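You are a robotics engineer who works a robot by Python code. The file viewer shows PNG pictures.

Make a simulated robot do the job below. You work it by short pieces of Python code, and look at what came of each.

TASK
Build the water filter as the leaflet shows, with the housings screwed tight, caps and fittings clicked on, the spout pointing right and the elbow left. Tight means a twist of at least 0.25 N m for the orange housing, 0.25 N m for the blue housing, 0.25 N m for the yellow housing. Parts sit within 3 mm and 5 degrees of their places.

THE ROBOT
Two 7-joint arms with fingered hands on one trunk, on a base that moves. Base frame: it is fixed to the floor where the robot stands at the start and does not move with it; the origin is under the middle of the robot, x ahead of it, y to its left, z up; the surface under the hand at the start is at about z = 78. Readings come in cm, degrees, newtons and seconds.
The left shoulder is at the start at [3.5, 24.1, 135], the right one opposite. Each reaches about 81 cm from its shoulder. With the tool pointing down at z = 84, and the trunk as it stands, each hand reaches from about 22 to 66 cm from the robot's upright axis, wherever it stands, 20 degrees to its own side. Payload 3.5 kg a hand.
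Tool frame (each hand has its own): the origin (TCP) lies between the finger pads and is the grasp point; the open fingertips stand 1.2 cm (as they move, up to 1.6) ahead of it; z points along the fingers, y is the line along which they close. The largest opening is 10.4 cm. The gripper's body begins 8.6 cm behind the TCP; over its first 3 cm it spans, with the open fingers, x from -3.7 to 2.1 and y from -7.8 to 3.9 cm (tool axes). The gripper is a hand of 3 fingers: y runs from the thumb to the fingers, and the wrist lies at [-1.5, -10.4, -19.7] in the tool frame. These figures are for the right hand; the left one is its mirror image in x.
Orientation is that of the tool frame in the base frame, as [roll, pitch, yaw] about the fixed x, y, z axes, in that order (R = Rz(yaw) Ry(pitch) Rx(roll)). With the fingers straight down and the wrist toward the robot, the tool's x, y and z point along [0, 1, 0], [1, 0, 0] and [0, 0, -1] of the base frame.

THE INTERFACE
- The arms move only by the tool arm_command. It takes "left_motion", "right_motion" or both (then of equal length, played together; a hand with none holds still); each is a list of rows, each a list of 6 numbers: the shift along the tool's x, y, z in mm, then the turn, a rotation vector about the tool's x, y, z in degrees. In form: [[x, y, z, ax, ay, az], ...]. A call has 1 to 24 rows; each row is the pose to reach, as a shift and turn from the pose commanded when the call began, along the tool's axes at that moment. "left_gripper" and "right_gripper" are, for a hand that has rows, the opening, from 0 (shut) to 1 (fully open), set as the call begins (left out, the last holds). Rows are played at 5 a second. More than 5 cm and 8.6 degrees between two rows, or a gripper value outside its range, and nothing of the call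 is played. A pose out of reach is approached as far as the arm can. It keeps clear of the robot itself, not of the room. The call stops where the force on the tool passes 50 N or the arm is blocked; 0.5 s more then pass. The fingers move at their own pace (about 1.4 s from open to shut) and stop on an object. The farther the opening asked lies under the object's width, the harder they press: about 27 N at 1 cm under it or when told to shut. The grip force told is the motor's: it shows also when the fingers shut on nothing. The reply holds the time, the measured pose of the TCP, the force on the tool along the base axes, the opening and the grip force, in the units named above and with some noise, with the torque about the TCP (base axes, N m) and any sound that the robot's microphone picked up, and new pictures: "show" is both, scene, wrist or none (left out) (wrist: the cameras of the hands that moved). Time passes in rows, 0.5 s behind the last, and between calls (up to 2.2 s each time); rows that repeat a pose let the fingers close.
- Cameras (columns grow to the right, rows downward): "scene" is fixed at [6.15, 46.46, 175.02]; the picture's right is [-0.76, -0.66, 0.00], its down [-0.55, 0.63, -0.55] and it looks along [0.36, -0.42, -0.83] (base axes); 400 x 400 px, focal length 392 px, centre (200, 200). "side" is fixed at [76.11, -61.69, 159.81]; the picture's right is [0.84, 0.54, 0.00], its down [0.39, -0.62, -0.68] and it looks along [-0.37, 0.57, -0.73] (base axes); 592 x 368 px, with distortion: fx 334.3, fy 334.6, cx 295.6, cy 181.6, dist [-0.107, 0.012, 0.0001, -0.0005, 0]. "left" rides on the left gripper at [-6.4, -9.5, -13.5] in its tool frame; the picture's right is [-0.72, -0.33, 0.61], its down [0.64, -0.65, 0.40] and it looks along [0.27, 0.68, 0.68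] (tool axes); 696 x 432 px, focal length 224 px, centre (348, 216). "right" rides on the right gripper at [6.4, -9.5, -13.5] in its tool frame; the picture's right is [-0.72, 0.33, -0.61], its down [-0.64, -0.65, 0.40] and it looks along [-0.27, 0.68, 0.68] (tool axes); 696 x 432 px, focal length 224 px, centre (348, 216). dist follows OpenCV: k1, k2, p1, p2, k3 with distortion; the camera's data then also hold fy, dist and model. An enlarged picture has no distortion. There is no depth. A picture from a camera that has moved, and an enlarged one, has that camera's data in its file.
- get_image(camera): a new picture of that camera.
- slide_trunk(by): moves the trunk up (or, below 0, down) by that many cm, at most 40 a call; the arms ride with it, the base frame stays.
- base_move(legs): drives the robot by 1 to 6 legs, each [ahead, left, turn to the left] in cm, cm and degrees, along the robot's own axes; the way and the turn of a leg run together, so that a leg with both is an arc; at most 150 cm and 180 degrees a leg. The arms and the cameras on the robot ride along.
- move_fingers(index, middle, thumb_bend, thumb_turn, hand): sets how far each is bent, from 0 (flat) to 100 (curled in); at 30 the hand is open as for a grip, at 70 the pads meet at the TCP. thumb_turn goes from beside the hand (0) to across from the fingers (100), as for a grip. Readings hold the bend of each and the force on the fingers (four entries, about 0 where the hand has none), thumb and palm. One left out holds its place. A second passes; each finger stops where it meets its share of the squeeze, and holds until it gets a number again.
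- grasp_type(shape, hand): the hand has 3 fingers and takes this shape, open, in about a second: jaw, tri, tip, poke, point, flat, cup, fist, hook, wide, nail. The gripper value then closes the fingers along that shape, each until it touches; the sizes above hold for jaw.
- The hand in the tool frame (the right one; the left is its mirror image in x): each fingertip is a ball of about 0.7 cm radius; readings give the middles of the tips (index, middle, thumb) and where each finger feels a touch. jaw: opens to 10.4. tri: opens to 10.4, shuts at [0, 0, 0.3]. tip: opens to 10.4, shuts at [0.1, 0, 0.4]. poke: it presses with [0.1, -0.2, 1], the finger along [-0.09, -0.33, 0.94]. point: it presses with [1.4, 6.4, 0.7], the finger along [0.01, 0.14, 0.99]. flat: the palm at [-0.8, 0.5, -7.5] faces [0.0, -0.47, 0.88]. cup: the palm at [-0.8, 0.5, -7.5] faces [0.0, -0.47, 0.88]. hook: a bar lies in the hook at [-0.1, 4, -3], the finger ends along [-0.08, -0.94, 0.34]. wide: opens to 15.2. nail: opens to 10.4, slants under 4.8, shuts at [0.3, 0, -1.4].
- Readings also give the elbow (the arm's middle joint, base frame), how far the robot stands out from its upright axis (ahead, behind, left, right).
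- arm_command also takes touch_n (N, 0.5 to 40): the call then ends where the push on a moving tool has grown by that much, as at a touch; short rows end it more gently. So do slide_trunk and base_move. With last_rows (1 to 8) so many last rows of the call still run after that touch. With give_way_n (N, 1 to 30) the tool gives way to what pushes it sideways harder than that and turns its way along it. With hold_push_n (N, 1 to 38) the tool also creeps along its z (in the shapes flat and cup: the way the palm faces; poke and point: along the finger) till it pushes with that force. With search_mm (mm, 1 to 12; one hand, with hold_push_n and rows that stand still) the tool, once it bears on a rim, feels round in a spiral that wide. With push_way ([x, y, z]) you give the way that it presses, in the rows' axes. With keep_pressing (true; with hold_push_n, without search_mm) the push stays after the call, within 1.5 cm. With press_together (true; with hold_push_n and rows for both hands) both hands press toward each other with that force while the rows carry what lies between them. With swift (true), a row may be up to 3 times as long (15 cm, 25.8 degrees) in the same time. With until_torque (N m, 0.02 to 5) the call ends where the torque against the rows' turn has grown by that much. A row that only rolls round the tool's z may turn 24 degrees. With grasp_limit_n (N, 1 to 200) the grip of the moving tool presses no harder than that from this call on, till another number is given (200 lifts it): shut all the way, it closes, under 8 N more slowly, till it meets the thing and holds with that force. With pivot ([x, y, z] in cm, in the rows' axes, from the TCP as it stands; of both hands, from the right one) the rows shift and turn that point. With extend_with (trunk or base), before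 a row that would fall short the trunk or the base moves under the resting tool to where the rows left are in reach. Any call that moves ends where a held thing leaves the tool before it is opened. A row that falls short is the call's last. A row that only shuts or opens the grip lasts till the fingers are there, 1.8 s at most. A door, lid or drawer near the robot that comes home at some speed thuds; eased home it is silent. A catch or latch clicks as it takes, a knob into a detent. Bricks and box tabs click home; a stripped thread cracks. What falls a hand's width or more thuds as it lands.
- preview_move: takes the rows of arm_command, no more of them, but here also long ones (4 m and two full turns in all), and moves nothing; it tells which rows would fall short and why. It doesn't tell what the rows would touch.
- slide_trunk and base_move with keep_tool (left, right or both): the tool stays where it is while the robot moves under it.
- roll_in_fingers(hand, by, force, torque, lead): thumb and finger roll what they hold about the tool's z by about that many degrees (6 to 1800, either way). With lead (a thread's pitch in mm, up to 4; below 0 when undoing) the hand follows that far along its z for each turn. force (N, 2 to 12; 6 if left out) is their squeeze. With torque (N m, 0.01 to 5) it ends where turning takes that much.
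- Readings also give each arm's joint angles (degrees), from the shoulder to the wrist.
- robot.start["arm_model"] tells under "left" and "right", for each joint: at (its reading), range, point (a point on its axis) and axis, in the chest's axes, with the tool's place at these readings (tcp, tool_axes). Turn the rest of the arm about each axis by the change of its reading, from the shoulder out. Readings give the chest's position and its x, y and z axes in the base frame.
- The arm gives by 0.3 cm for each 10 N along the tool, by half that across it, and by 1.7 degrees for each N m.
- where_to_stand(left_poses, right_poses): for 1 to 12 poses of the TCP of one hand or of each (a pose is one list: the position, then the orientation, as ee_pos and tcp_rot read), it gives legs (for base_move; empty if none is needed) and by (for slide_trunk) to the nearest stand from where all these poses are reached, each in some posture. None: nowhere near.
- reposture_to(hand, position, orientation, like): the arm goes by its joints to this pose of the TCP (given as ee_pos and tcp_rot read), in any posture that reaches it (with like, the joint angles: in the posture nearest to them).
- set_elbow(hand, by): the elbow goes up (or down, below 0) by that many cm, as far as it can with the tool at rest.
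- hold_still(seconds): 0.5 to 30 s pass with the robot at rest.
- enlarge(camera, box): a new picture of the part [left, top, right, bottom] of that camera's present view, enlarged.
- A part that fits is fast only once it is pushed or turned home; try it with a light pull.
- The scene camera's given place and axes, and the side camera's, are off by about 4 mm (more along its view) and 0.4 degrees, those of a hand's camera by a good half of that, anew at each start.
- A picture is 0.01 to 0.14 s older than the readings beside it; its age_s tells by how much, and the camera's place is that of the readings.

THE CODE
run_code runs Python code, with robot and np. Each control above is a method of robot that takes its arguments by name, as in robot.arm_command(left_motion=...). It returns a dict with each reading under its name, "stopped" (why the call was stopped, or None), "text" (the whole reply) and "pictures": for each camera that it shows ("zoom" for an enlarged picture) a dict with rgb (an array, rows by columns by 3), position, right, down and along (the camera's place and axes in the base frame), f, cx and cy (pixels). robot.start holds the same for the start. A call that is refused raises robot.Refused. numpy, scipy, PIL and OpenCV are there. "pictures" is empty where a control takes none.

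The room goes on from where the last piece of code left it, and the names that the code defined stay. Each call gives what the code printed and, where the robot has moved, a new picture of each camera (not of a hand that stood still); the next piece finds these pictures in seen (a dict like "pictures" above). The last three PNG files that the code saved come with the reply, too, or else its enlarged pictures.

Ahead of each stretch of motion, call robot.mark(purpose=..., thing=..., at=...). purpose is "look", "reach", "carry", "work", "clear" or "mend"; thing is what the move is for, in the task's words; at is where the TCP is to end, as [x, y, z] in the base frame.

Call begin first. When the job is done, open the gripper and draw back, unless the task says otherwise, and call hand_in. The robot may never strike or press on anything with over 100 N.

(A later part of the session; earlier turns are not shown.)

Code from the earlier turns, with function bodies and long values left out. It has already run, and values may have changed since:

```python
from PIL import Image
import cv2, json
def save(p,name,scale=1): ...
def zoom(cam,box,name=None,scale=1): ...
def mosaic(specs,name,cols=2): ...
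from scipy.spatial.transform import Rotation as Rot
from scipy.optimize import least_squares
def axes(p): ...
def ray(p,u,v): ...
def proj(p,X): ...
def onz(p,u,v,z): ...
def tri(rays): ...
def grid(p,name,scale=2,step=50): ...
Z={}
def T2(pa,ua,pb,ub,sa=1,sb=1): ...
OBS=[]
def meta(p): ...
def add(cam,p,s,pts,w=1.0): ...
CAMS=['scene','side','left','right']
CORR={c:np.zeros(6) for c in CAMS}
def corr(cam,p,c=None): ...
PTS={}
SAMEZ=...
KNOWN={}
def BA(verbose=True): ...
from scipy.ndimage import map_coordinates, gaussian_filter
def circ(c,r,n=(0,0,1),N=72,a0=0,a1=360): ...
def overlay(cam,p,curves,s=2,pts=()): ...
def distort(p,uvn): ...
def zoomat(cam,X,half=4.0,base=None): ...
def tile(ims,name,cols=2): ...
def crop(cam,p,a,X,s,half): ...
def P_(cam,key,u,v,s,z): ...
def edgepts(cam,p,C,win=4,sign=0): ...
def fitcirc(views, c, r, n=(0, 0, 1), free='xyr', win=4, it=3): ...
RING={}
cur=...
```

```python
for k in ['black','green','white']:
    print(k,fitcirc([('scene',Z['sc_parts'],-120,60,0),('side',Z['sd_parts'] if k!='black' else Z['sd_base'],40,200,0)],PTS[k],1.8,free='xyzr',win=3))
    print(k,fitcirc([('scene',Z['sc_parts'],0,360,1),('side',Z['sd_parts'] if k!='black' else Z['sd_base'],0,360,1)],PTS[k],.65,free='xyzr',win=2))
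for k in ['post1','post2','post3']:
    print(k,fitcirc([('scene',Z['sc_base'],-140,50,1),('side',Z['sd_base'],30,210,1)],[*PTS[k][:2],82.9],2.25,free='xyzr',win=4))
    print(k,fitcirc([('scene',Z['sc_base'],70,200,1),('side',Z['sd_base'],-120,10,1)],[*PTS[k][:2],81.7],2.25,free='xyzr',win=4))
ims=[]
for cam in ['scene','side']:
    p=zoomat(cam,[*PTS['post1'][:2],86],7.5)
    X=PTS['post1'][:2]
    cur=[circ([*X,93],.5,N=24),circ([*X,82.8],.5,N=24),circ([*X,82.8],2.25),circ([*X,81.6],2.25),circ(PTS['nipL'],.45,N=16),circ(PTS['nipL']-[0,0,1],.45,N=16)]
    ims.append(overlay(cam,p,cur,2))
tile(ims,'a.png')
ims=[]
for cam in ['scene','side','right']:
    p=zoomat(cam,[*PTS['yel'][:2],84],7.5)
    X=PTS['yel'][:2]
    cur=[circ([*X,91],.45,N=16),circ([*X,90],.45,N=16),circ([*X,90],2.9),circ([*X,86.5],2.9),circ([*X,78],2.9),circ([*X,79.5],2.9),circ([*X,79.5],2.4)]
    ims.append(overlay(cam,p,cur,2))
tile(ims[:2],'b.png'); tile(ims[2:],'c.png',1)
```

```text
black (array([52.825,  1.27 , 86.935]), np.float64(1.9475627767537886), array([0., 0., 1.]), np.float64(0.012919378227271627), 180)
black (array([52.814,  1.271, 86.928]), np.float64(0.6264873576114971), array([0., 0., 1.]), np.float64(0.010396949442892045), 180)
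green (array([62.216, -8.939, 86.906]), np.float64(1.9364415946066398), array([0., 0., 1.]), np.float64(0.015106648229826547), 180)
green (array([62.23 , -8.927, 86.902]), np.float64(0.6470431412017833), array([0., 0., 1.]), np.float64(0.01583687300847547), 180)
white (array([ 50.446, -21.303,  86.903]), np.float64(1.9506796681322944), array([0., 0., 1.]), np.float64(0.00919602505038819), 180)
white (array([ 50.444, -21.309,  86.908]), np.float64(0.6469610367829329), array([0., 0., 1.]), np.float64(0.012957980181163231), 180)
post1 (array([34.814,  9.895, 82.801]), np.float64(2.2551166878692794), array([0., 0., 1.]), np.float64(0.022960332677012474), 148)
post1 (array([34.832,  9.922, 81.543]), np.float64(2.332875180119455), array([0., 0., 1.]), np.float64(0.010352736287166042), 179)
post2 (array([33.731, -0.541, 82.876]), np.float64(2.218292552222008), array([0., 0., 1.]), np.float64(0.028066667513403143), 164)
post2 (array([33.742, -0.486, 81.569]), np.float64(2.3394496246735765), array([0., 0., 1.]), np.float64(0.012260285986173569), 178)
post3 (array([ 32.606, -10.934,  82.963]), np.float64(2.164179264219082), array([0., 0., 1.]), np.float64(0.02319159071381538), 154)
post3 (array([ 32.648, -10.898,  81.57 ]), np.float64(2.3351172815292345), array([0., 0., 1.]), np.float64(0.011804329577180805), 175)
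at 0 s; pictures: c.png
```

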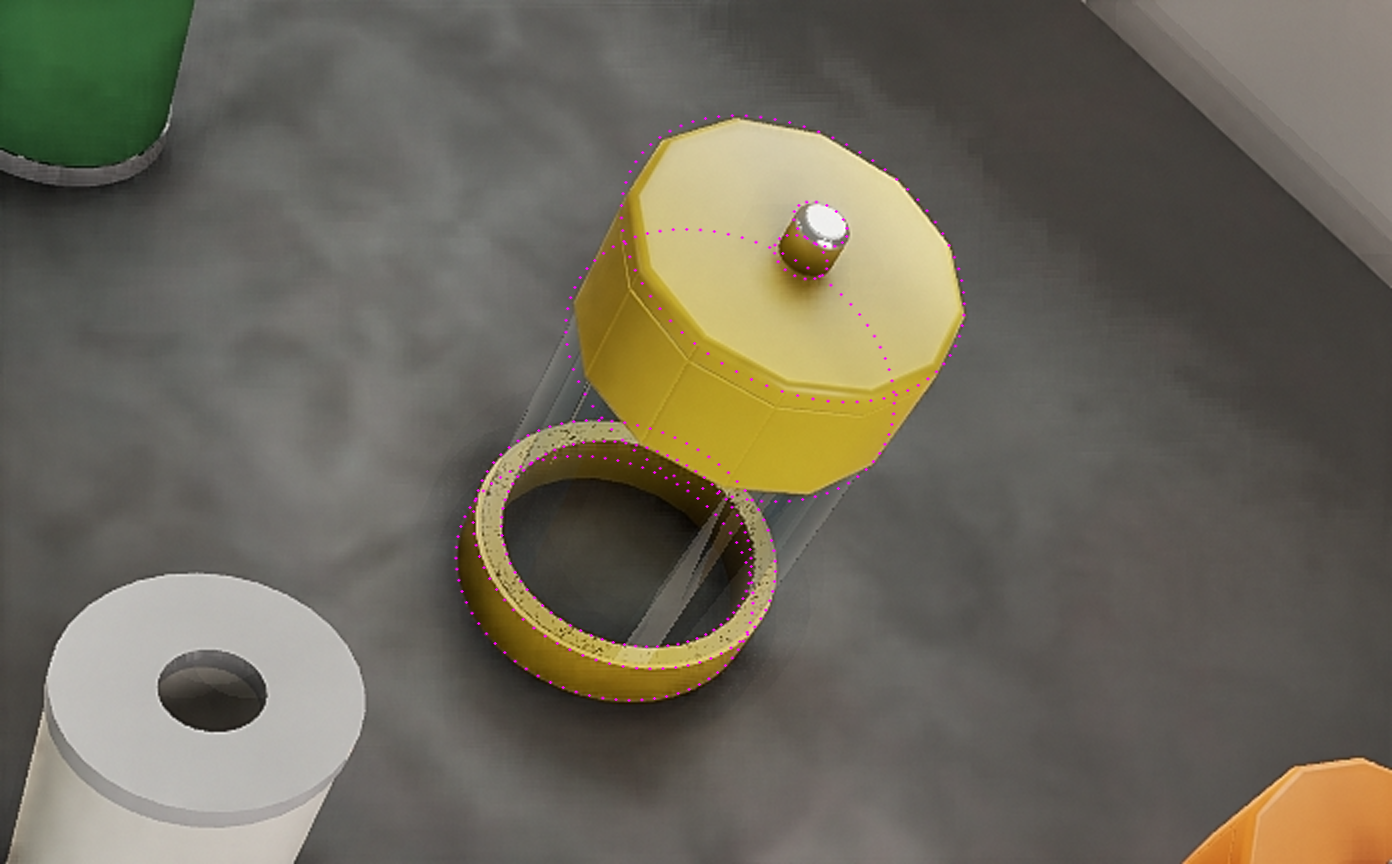

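View /workdir/runs/start0/a.png

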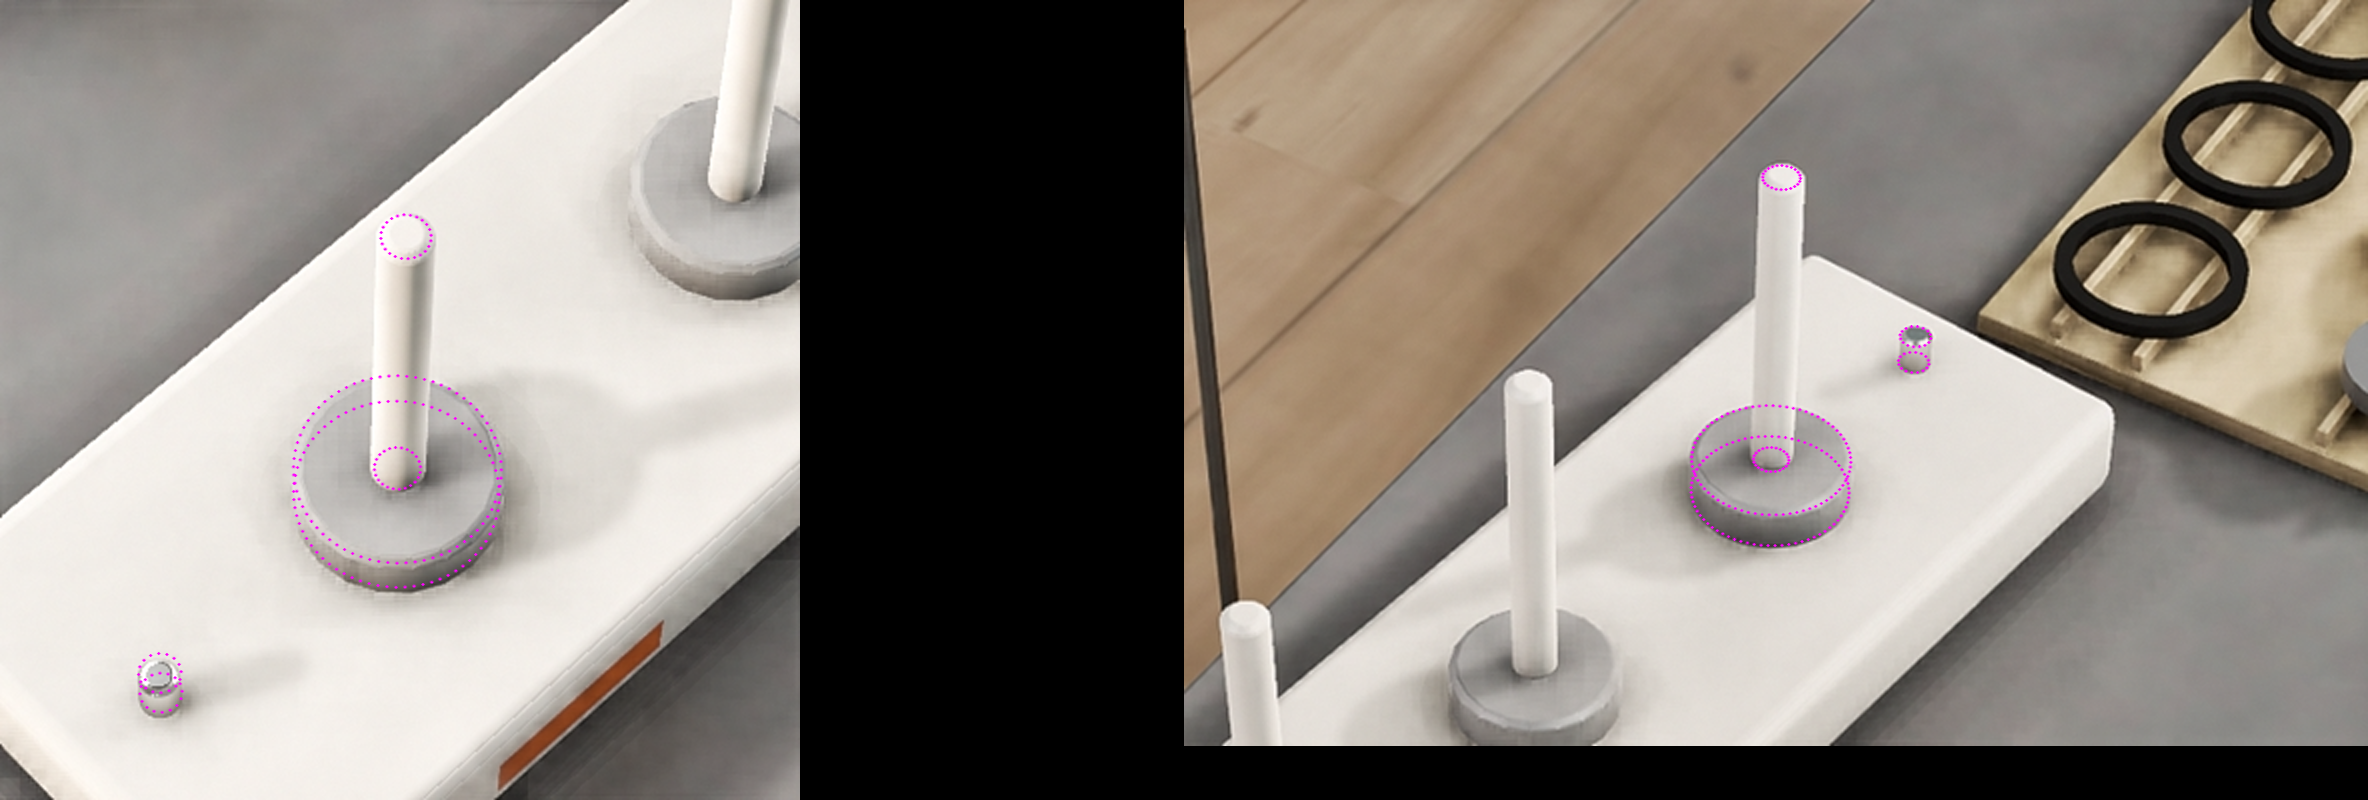

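View /workdir/runs/start0/b.png

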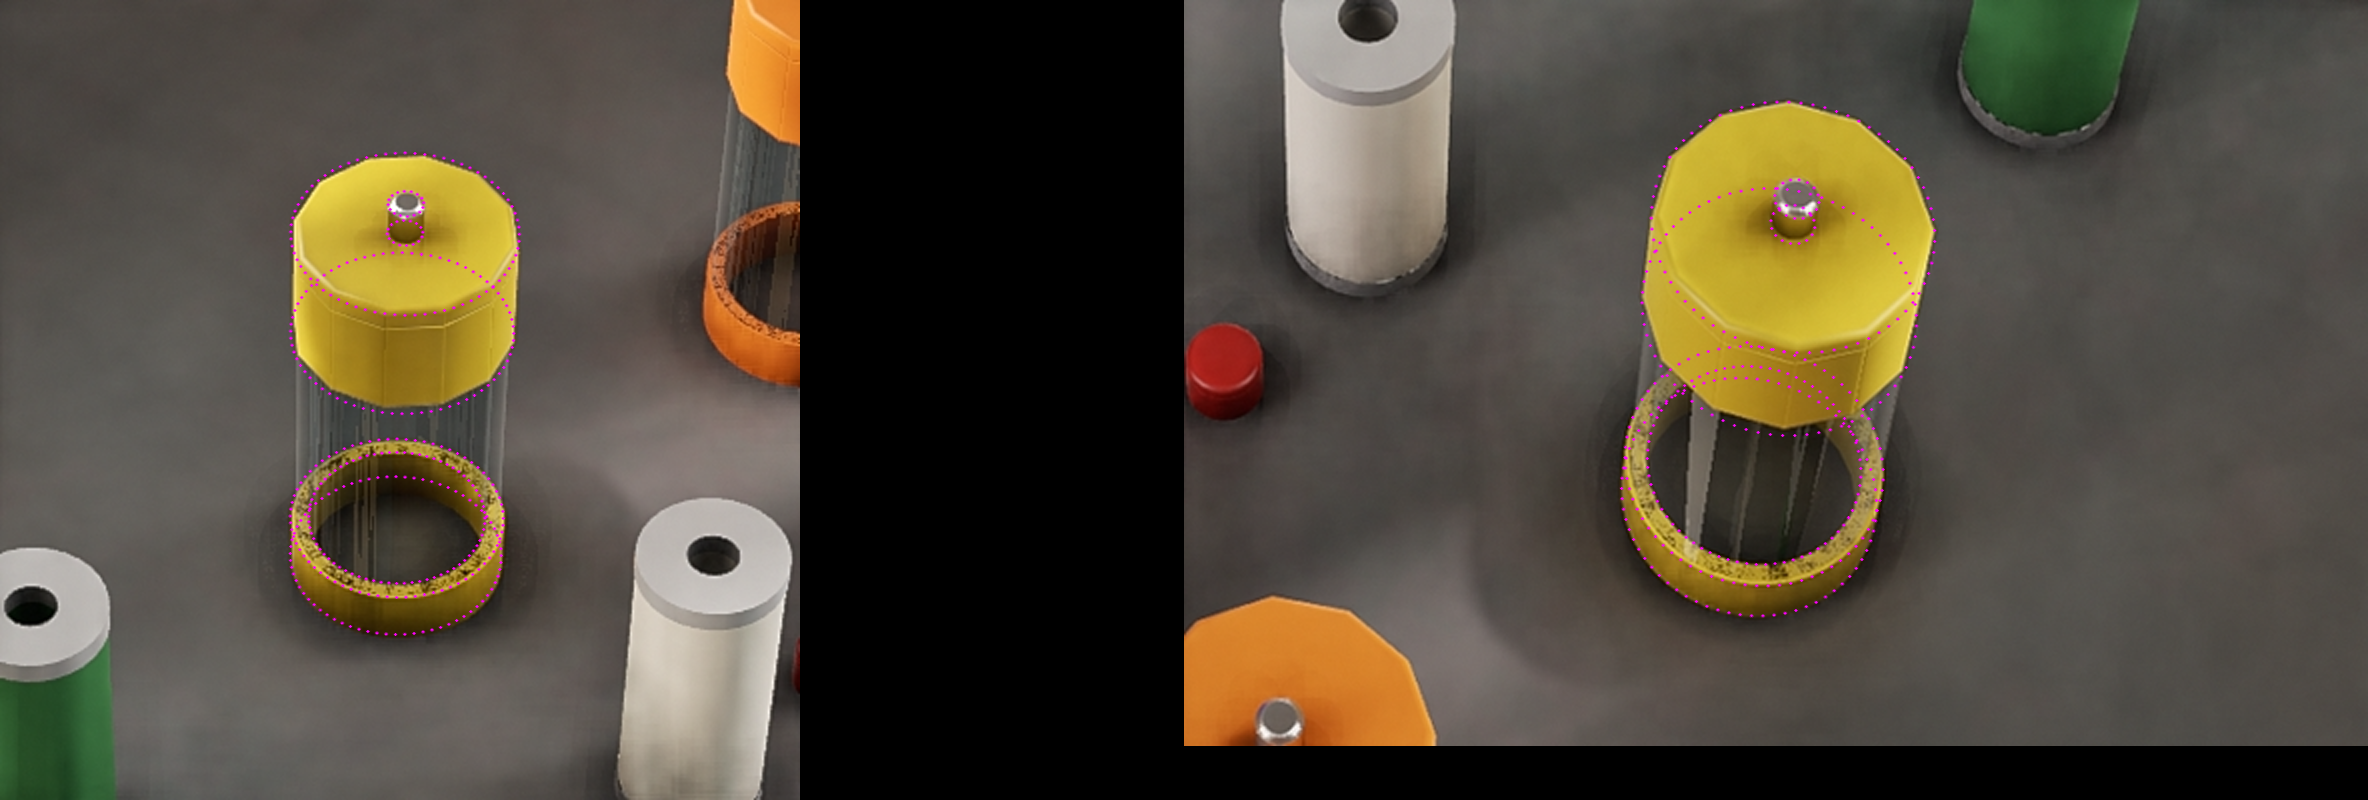

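```python
from scipy.spatial.transform import Slerp
R0=np.array([[0,1,0],[1,0,0],[0,0,-1.]])
def Rz(a): return Rot.from_euler('z',a,degrees=True).as_matrix()
def Rt(yaw=0,ly=0,lx=0): return Rz(yaw)@R0@Rot.from_euler('y',ly,degrees=True).as_matrix()@Rot.from_euler('x',lx,degrees=True).as_matrix()
S=dict(robot.start)
def upd(r):
    for k,v in r.items():
        if k not in('pictures','text'): S[k]=v
    return r
def pose(h,s=None):
    s=s or S
    return np.array(s[h+'_ee_pos'],float),Rot.from_euler('xyz',s[h+'_tcp_rot'],degrees=True).as_matrix()
def rel(P0,P):
    return [*(P0[1].T@(np.array(P[0])-P0[0])*10),*Rot.from_matrix(P0[1].T@P[1]).as_rotvec(degrees=True)]
def eul(R): return list(Rot.from_matrix(R).as_euler('xyz',degrees=True))
def prev(h,poses):
    P0=pose(h); r=robot.preview_move(**{h+'_motion':[[float(x) for x in rel(P0,P)] for P in poses]})
    return r['text']
POST={i:PTS['post%d'%i][:2].copy() for i in (1,2,3)}
for yaw in (0,20,40):
  R=Rt(yaw,-30)
  print(yaw,prev('left',[([38.5,26.5,88],R),([38.5,26.5,79.9],R),([38.5,26.5,96],R),([*POST[1],96],R),([*POST[1],82],R),([*POST[1],96],R),([38,41,88],R),([38,41,79.9],R),([38,41,96],R),([*POST[3],96],R),([*POST[3],82],R)]))
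print(prev('right',[([62.2,-8.9,100],Rt(20)),([62.2,-8.9,85],Rt(20))]))
print(prev('right',[([35.6,16.8,100],Rt(0)),([35.6,16.8,83],Rt(0))]))
for i in (1,2,3):
  print(i,prev('right',[([*POST[i],106],Rt(60)),([*POST[i],106],Rt(100)),([*POST[i],93],Rt(100))]+[([*POST[i],93],Rt(a)) for a in range(80,-81,-20)]))
```

```text
0 every row is in reach
left fingertips at the last pose, as now bent (base frame): [[38.4, -11.5, 82.1], [38.5, -10.1, 81.2], [26.7, -10.9, 81.9]]
20 left hand would fall short: row 10 (row 10: the arm would meet the robot's body; short by 8.0 cm and 0.0 degrees; another posture of the arm reaches the last pose; with extend_with the robot looks for a place from which the rows are in reach)
left fingertips at the last pose, as now bent (base frame): [[38.3, -9.5, 82.1], [37.9, -8.1, 81.2], [27.1, -12.9, 81.9]]
40 left hand would fall short: row 10, 11 (row 10: the arm would meet the robot's body; short by 14.8 cm and 0.0 degrees; the last pose is in reach with the trunk moved by -5.0 cm; with extend_with the robot looks for a place from which the rows are in reach)
left fingertips at the last pose, as now bent (base frame): [[37.5, -7.6, 82.1], [36.6, -6.4, 81.2], [28.1, -14.7, 81.9]]
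right hand would fall short: row 2 (row 2: the arm is stretched; short by 0.9 cm and 0.0 degrees; the last pose is in reach with the trunk moved by -10.0 cm; with extend_with the robot looks for a place from which the rows are in reach)
right fingertips at the last pose, as now bent (base frame): [[67.5, -6.2, 84.8], [68.1, -7.8, 84.7], [56.7, -10.8, 84.9]]
right hand would fall short: row 2 (row 2: the arm would meet the robot's body; short by 4.3 cm and 0.0 degrees; the last pose is in reach with the trunk moved by -10.0 cm; with extend_with the robot looks for a place from which the rows are in reach)
right fingertips at the last pose, as now bent (base frame): [[41.4, 17.5, 82.8], [41.5, 15.8, 82.7], [29.7, 16.9, 82.9]]
1 right hand would fall short: row 10, 11, 12 (row 10: the arm would meet the robot's body; short by 0.0 cm and 3.0 degrees; no clear posture reaches the last pose from here; it does with the base 7.1 cm ahead and 7.1 to the left; it does with the tool turned by [15.0, 3.0, 0.0] degrees about the base axes; with extend_with the robot looks for a place from which the rows are in reach)
right fingertips at the last pose, as now bent (base frame): [[36.4, 4.4, 92.8], [34.8, 4.0, 92.7], [33.8, 15.8, 92.9]]
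2 right hand would fall short: row 11, 12 (row 11: the arm would meet the robot's body; short by 0.0 cm and 16.0 degrees; another posture of the arm reaches the last pose; with extend_with the robot looks for a place from which the rows are in reach)
right fingertips at the last pose, as now bent (base frame): [[35.4, -6.0, 92.8], [33.8, -6.4, 92.7], [32.8, 5.4, 92.9]]
3 right hand would fall short: row 12 (row 12: the arm would meet the robot's body; short by 0.0 cm and 19.0 degrees; the last pose is in reach with the trunk moved by -5.0 cm; with extend_with the robot looks for a place from which the rows are in reach)
right fingertips at the last pose, as now bent (base frame): [[34.3, -16.4, 92.8], [32.6, -16.8, 92.7], [31.6, -5.0, 92.9]]
at 0 s; pictures: scene, side
```

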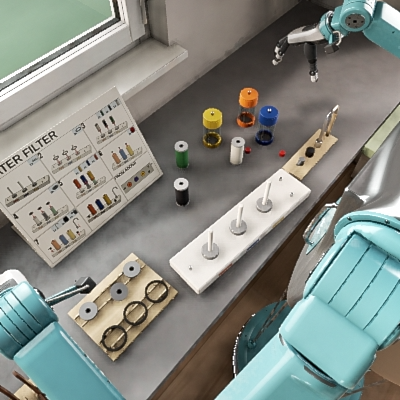

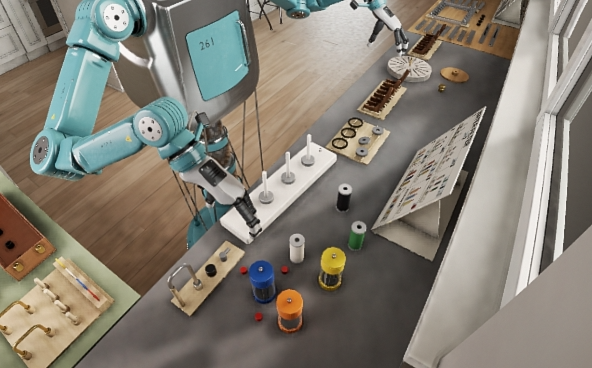

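```python
P,R=pose('right')
def T(h,v,s=None):
    P,R=pose(h,s); return P+np.atleast_2d(np.array(v,float))@R.T
def line(a,b,N=30): return np.linspace(np.array(a,float),np.array(b,float),N)
p=zoomat('side',P+[-3,0,9],13)
tips=np.array(S['right_fingertips'])
cur=[T('right',line([0,0,0],[0,0,-12])),T('right',line([0,0,0],[11.2*np.sin(.5236),0,-11.2*np.cos(.5236)]))]
a=overlay('side',p,cur,2,pts=list(T('right',tips))+list(T('right',[[-1.5,-10.4,-19.7],[-.8,.5,-7.5]])))
Image.fromarray(a).save('a.png')
p=zoom('right',[260,130,696,400])
a=overlay('right',p,cur,2,pts=list(T('right',tips))+list(T('right',[[-.8,.5,-7.5]])))
Image.fromarray(a).save('b.png')
p=zoom('scene',[265,0,400,100])
a=overlay('scene',p,cur,2,pts=list(T('right',tips))+list(T('right',[[-.8,.5,-7.5]])))
Image.fromarray(a).save('c.png')
```

```text
at 0 s; pictures: a.png, b.png, c.png
```

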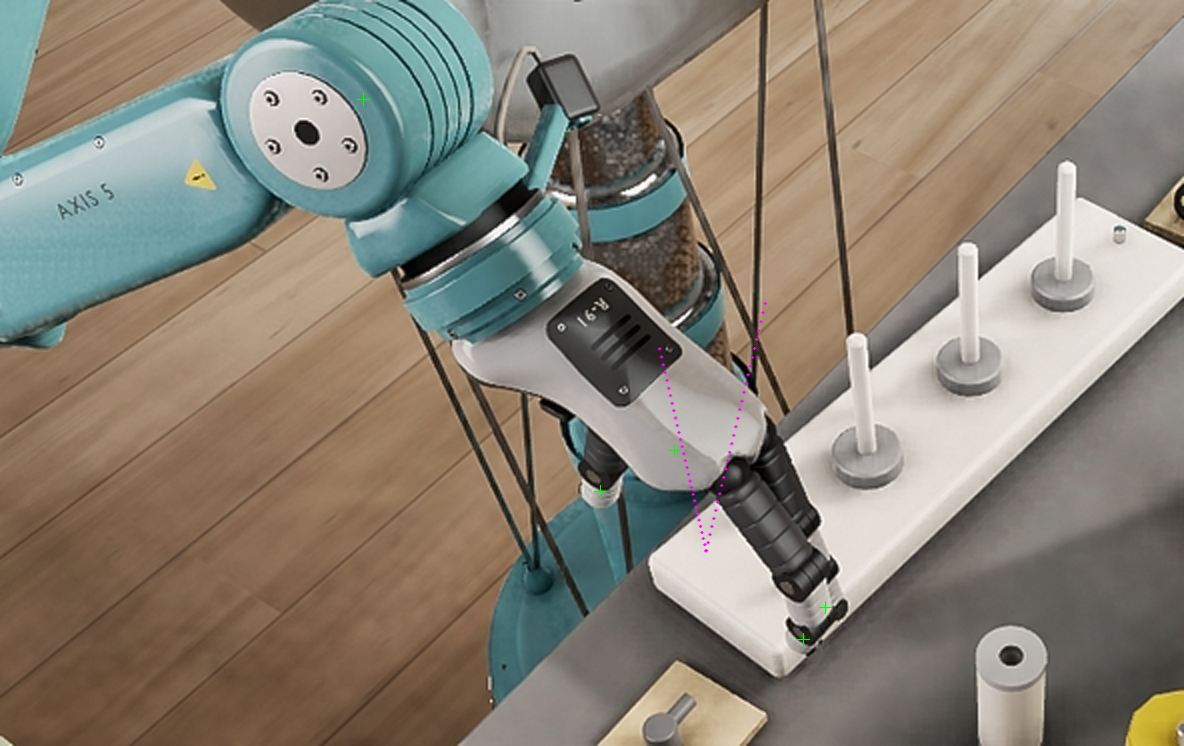

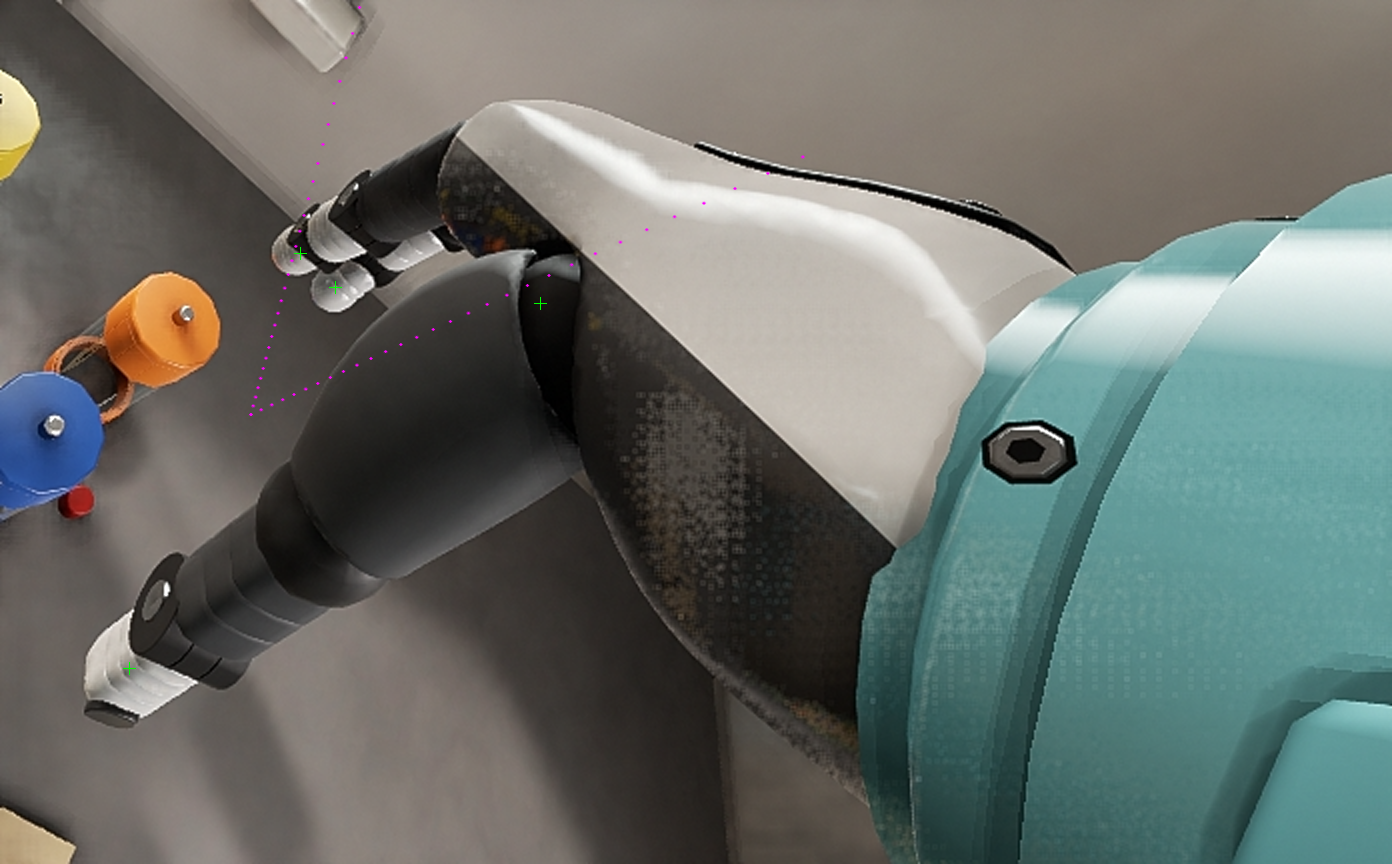

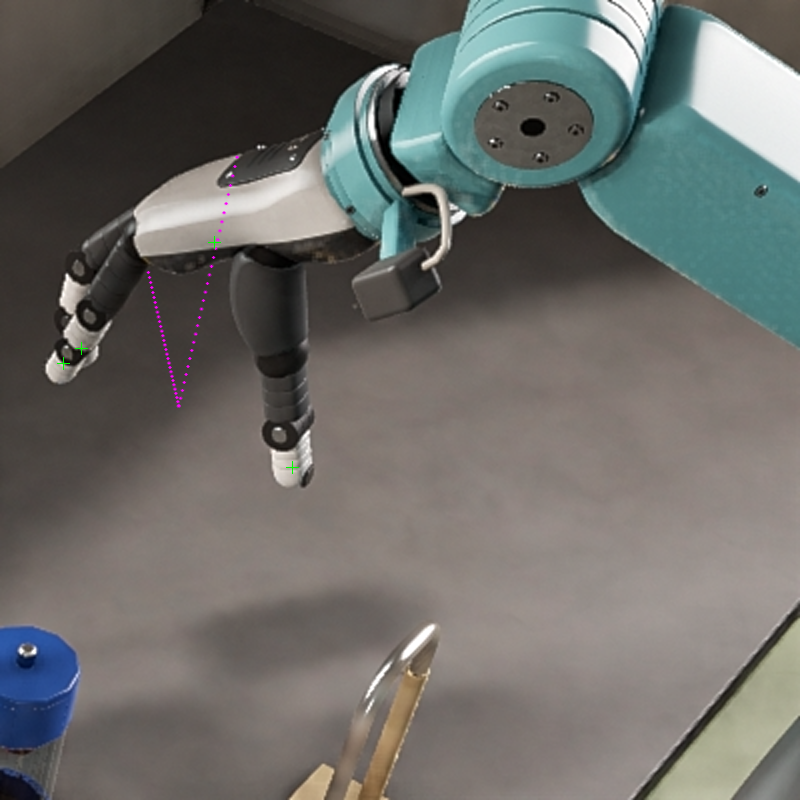

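```python
robot.mark(purpose='reach',thing='first seal ring',at=[38.5,26.5,80])
r=upd(robot.grasp_type(shape='tip',hand='left'))
print(r['text'])
```

```text
t: 0.9
left_ee_pos: [42.22, 48.29, 108.93]
left_tcp_rot: [-180.0, 0.0, 90.0]
left_contact_force: [0.1, -0.3, -0.4]
left_wrist_torque: [0.0, -0.01, -0.01]
left_opening: 9.86
left_grasp_force: 0.1
left_shape: tip
left_bend: [31.0, 90.0, 30.0, 97.0]
left_finger forces: [0.0, 0.0, 0.1, 0.0, 0.0, 0.0]
left_fingertips: [[-0.12, 5.8, 0.3], [0.85, -0.32, -4.23], [0.04, -5.88, 0.27]]
left_joint angles: [2.4, 52.3, 21.0, 108.0, 54.8, -80.3, 2.1]
left_elbow: [6.01, 48.39, 117.39]
right_ee_pos: [44.39, -35.37, 107.95]
right_tcp_rot: [-180.0, 0.1, 90.0]
right_contact_force: [0.4, -0.5, 0.1]
right_wrist_torque: [-0.01, 0.02, -0.03]
right_opening: 10.39
right_grasp_force: 0.1
right_shape: jaw
right_bend: [30.0, 30.0, 30.0, 97.0]
right_finger forces: [0.0, 0.0, 0.1, 0.0, 0.1, 0.0]
right_fingertips: [[0.56, 5.76, 0.27], [-1.06, 5.86, 0.44], [0.05, -5.96, 0.18]]
right_joint angles: [14.9, 51.2, -5.4, 120.5, 42.2, -82.9, 26.7]
right_elbow: [10.37, -47.4, 116.88]
trunk travel left (down, up): [-44.5, 30.9]
robot x, y, heading: [-0.1, -0.08, 0.2]
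stands out: [52.0, 24.0, 56.6, 55.1]
chest position: [1.49, -0.04, 135.05]
chest axes: [[0.9992, 0.0, -0.0411], [0.0, 1.0, 0.0], [0.0411, 0.0, 0.9992]]
at 1 s; pictures: scene, left, side
```

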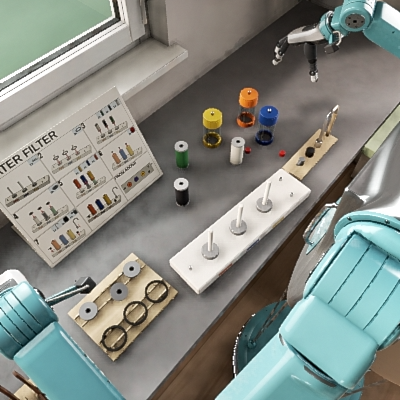

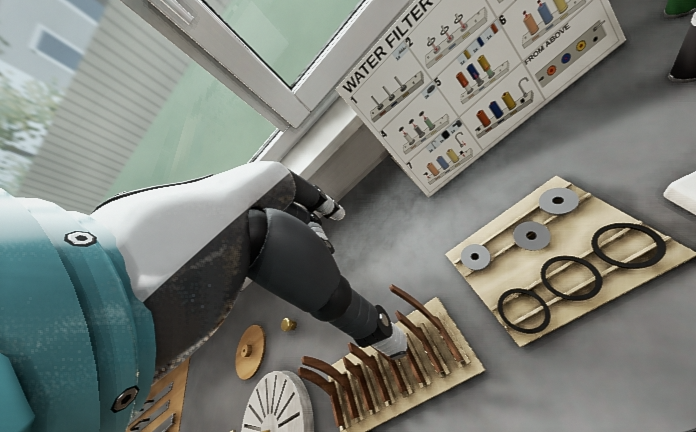

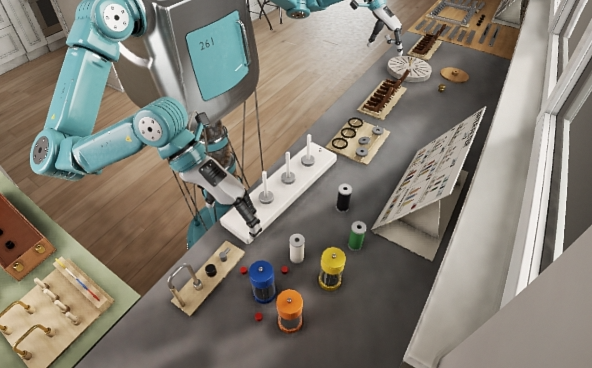

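```python
Z['sd_rack']=zoom('side',[345,60,425,125]); grid(Z['sd_rack'],'a.png',2)
Z['l_rack']=zoom('left',[280,260,520,432]); grid(Z['l_rack'],'b.png',2)
```

```text
at 1 s; pictures: a.png, b.png
```

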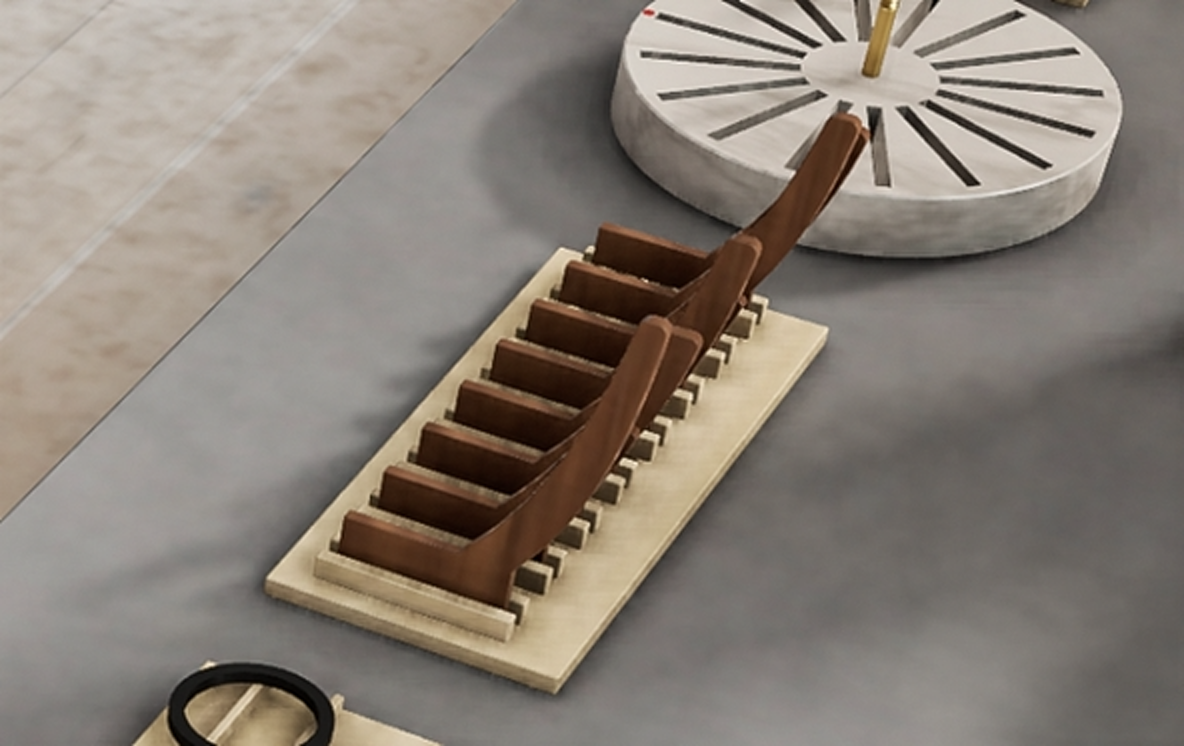

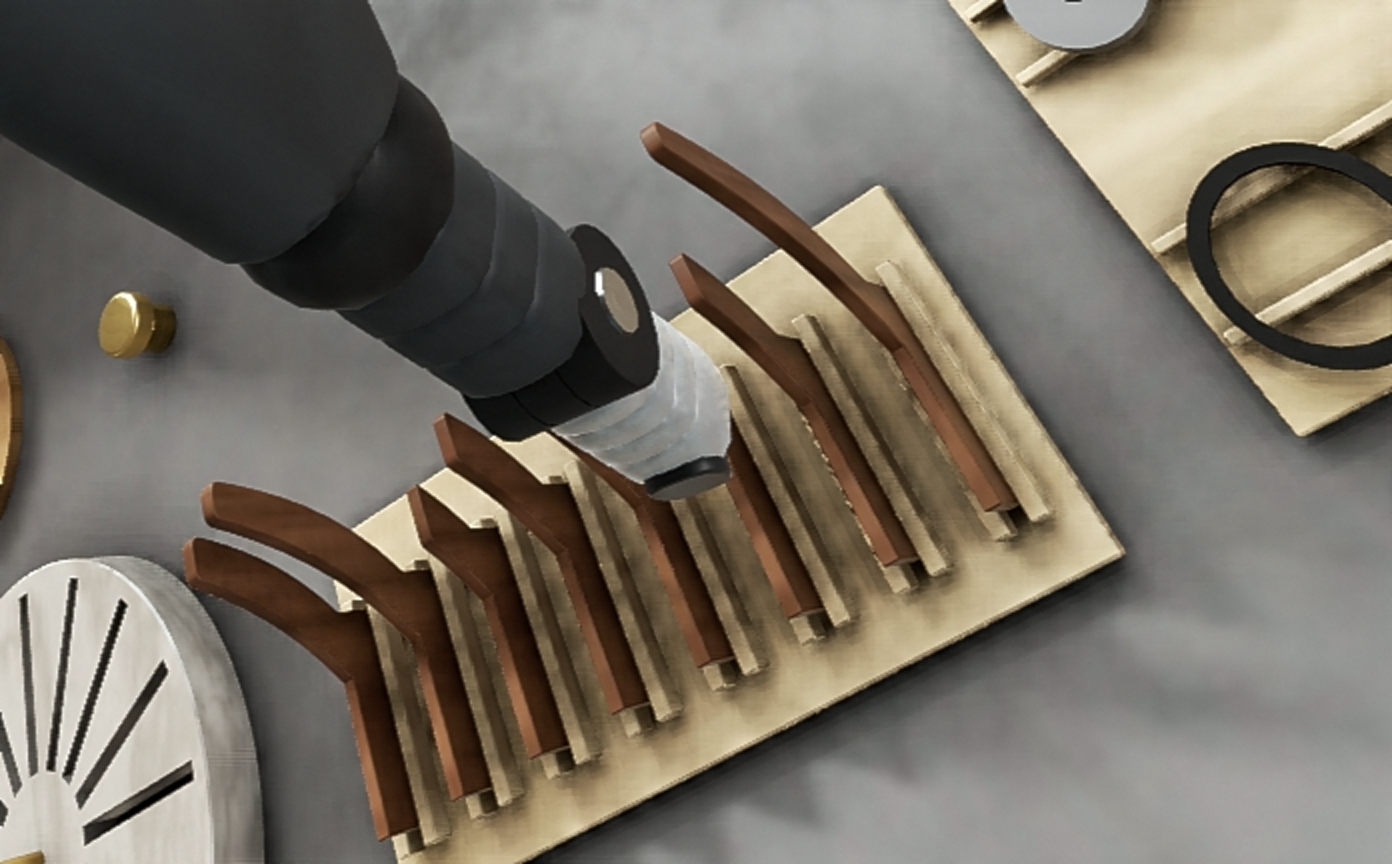

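```python
def tri2(*a): return tri([ray(corr(c,p),u/s,v/s) for c,p,u,v,s in a])
print(tri2(('side',Z['sd_rack'],655,320,2),('left',Z['l_rack'],652,132,2)))
print(tri2(('side',Z['sd_rack'],472,545,2),('left',Z['l_rack'],898,350,2)))
def dense(P0,wps,blend=3.0):
    # polyline with rounded corners; orientation follows arc length
    Ps=[np.array(P0[0],float)]+[np.array(w[0],float) for w in wps]; Rs=[P0[1]]+[w[1] for w in wps]
    n=len(Ps)-1
    sl=Slerp(np.arange(n+1),Rot.from_matrix(np.array(Rs)))
    t=np.linspace(0,n,200*n+1)
    X=np.stack([np.interp(t,np.arange(n+1),[p[k] for p in Ps]) for k in range(3)],1)
    for i in range(1,n):
        b=wps[i-1][2] if len(wps[i-1])>2 else blend
        L0=np.linalg.norm(Ps[i]-Ps[i-1]);L1=np.linalg.norm(Ps[i+1]-Ps[i])
        if b<=0 or L0<1e-6 or L1<1e-6: continue
        a0=min(b/L0,.5);a1=min(b/L1,.5)
        A=Ps[i]+(Ps[i-1]-Ps[i])*a0;B=Ps[i]+(Ps[i+1]-Ps[i])*a1
        m=(t>=i-a0)&(t<=i+a1); u=np.where(t[m]<i,0.5*(t[m]-(i-a0))/a0,0.5+0.5*(t[m]-i)/a1)[:,None]
        X[m]=(1-u)**2*A+2*u*(1-u)*Ps[i]+u**2*B
    return X,sl(t)
def plan(P0,wps,step=4.0,astep=7.5,n=None,blend=3.0,ease=True):
    X,Q=dense(P0,wps,blend)
    ds=np.maximum(np.linalg.norm(np.diff(X,axis=0),axis=1)/step,(Q[:-1].inv()*Q[1:]).magnitude()*57.2958/astep)+1e-9
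    s=np.concatenate([[0],np.cumsum(ds)]);L=s[-1]
    def prof(N):
        w=np.ones(N)
        if ease and N>=3: w[0]=.55;w[-1]=.35
        if ease and N>=5: w[-2]=.7
        return w
    N=n
    if N is None:
        N=1
        while prof(N).sum()<L: N+=1
    w=prof(N);u=np.cumsum(w)/w.sum()*L
    idx=np.clip(np.searchsorted(s,u-1e-9),0,len(s)-1); idx[-1]=len(s)-1
    return [(X[i],Q[i].as_matrix()) for i in idx]
CMD={h:pose(h) for h in('left','right')}
def brief(r,hs):
    print('t',r.get('t'),'stopped:',r['stopped'])
    for h in hs:
        print(' ',h,'pos',r[h+'_ee_pos'],'rot',r[h+'_tcp_rot'],'F',r[h+'_contact_force'],'M',r[h+'_wrist_torque'],'open',r[h+'_opening'],'grip',r[h+'_grasp_force'],'ff',r[h+'_finger forces'],'tips',r[h+'_fingertips'])
    known=('t:','left_','right_','trunk','robot x','stands','chest')
    for l in r['text'].split('\n'):
        if l.strip() and (not l.startswith(known) or 'touch' in l or 'mean' in l): print('   |',l)
def send(rows,grip=None,quiet=False,**kw):
    # rows: {hand:[poses]}
    args={}
    for h,ps in rows.items():
        args[h+'_motion']=[[float(x) for x in rel(CMD[h],P)] for P in ps]
    for h,g in (grip or {}).items(): args[h+'_gripper']=float(g)
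    r=upd(robot.arm_command(**args,**kw))
    for h,ps in rows.items():
        soft=r['stopped'] or any(k in kw for k in('hold_push_n','give_way_n','search_mm'))
        CMD[h]=pose(h) if soft else (np.array(ps[-1][0],float),ps[-1][1])
    if not quiet: brief(r,rows.keys())
    return r
def go(h,wps,g=None,step=4.0,astep=7.5,n=None,blend=3.0,ease=True,hold=0,**kw):
    ps=plan(CMD[h],wps,step,astep,n,blend,ease); ps=ps+[ps[-1]]*hold
    assert len(ps)<=24,len(ps)
    return send({h:ps},None if g is None else {h:g},**kw)
def pv(h,wps,**k):
    ps=plan(CMD[h],wps,**k); print(len(ps),'rows:',robot.preview_move(**{h+'_motion':[[float(x) for x in rel(CMD[h],P)] for P in ps]})['text'])
RL=Rt(0,-30)
w=[([38.55,26.9,90],RL),([38.55,26.9,84],RL)]
go('left',w,g=0.74)
print(S['left_elbow'],S['left_joint angles'],S['chest position'])
```

```text
(array([46.075, 52.401, 92.83 ]), [0.12277192286117335, 0.12277192286118943])
(array([40.963, 52.724, 81.466]), [0.18874497332762877, 0.18874497332761486])
t 3.6 stopped: None
  left pos [38.59, 27.11, 84.14] rot [-179.9, 29.9, 90.1] F [-0.9, 0.7, -0.7] M [0.04, 0.0, 0.02] open 7.68 grip 0.1 ff [0.0, 0.0, 0.0, 0.0, 0.0, 0.0] tips [[-0.04, 4.49, 0.37], [0.86, -0.41, -4.67], [-0.02, -4.66, 0.25]]
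   | left joints allow a turn about the tool's z of: [90.0, -70.0]
[1.1, 34.63, 106.83] [-8.4, 20.1, 5.9, 91.5, 57.1, -49.7, -10.4] [1.5, -0.04, 135.0]
at 4 s; pictures: scene, left, side
```

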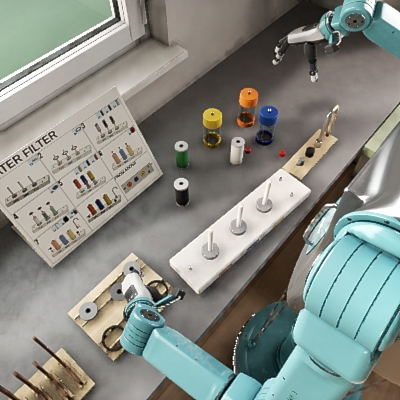

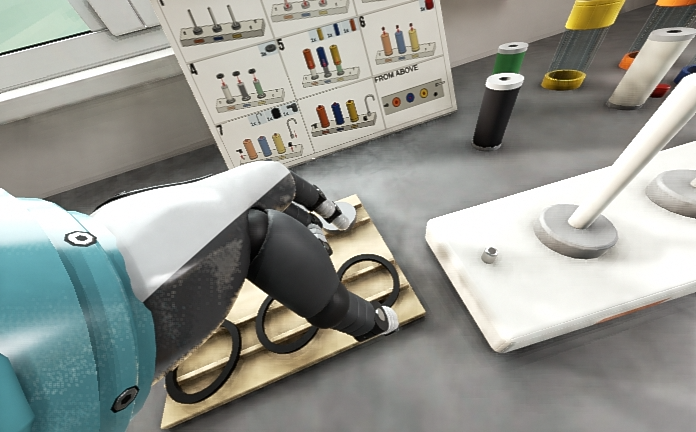

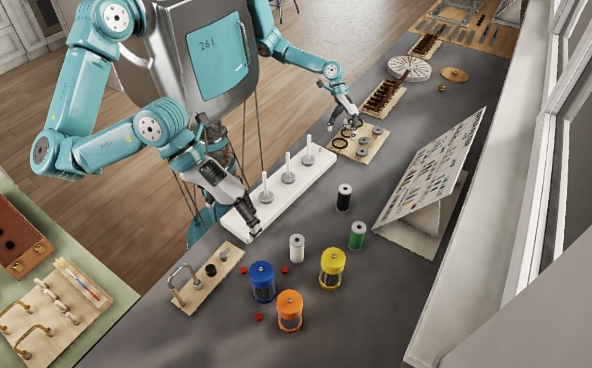

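```python
r=robot.get_image(camera='left'); print(r['text'], meta(r['pictures']['left'])); print(meta(seen['left']))
Z['l1']=zoom('left',[300,150,560,370]); grid(Z['l1'],'a.png',2)
Z['l2']=zoom('left',[440,10,696,270]); grid(Z['l2'],'b.png',2)
grid(zoom('left',[280,10,470,150]),'c.png',2)
```

```text
taken {'position': array([29.07, 27.99, 99.09]), 'right': array([-0.327, -0.929, -0.172]), 'down': array([-0.652,  0.353, -0.67 ]), 'along': array([ 0.684, -0.107, -0.722]), 'f': 224.3, 'cx': 348.0, 'cy': 216.0, 'age_s': 0.039}
{'position': array([29.07, 27.99, 99.09]), 'right': array([-0.327, -0.929, -0.172]), 'down': array([-0.652,  0.353, -0.67 ]), 'along': array([ 0.684, -0.107, -0.722]), 'f': 224.3, 'cx': 348.0, 'cy': 216.0, 'age_s': 0.039}
at 4 s; pictures: a.png, b.png, c.png
```

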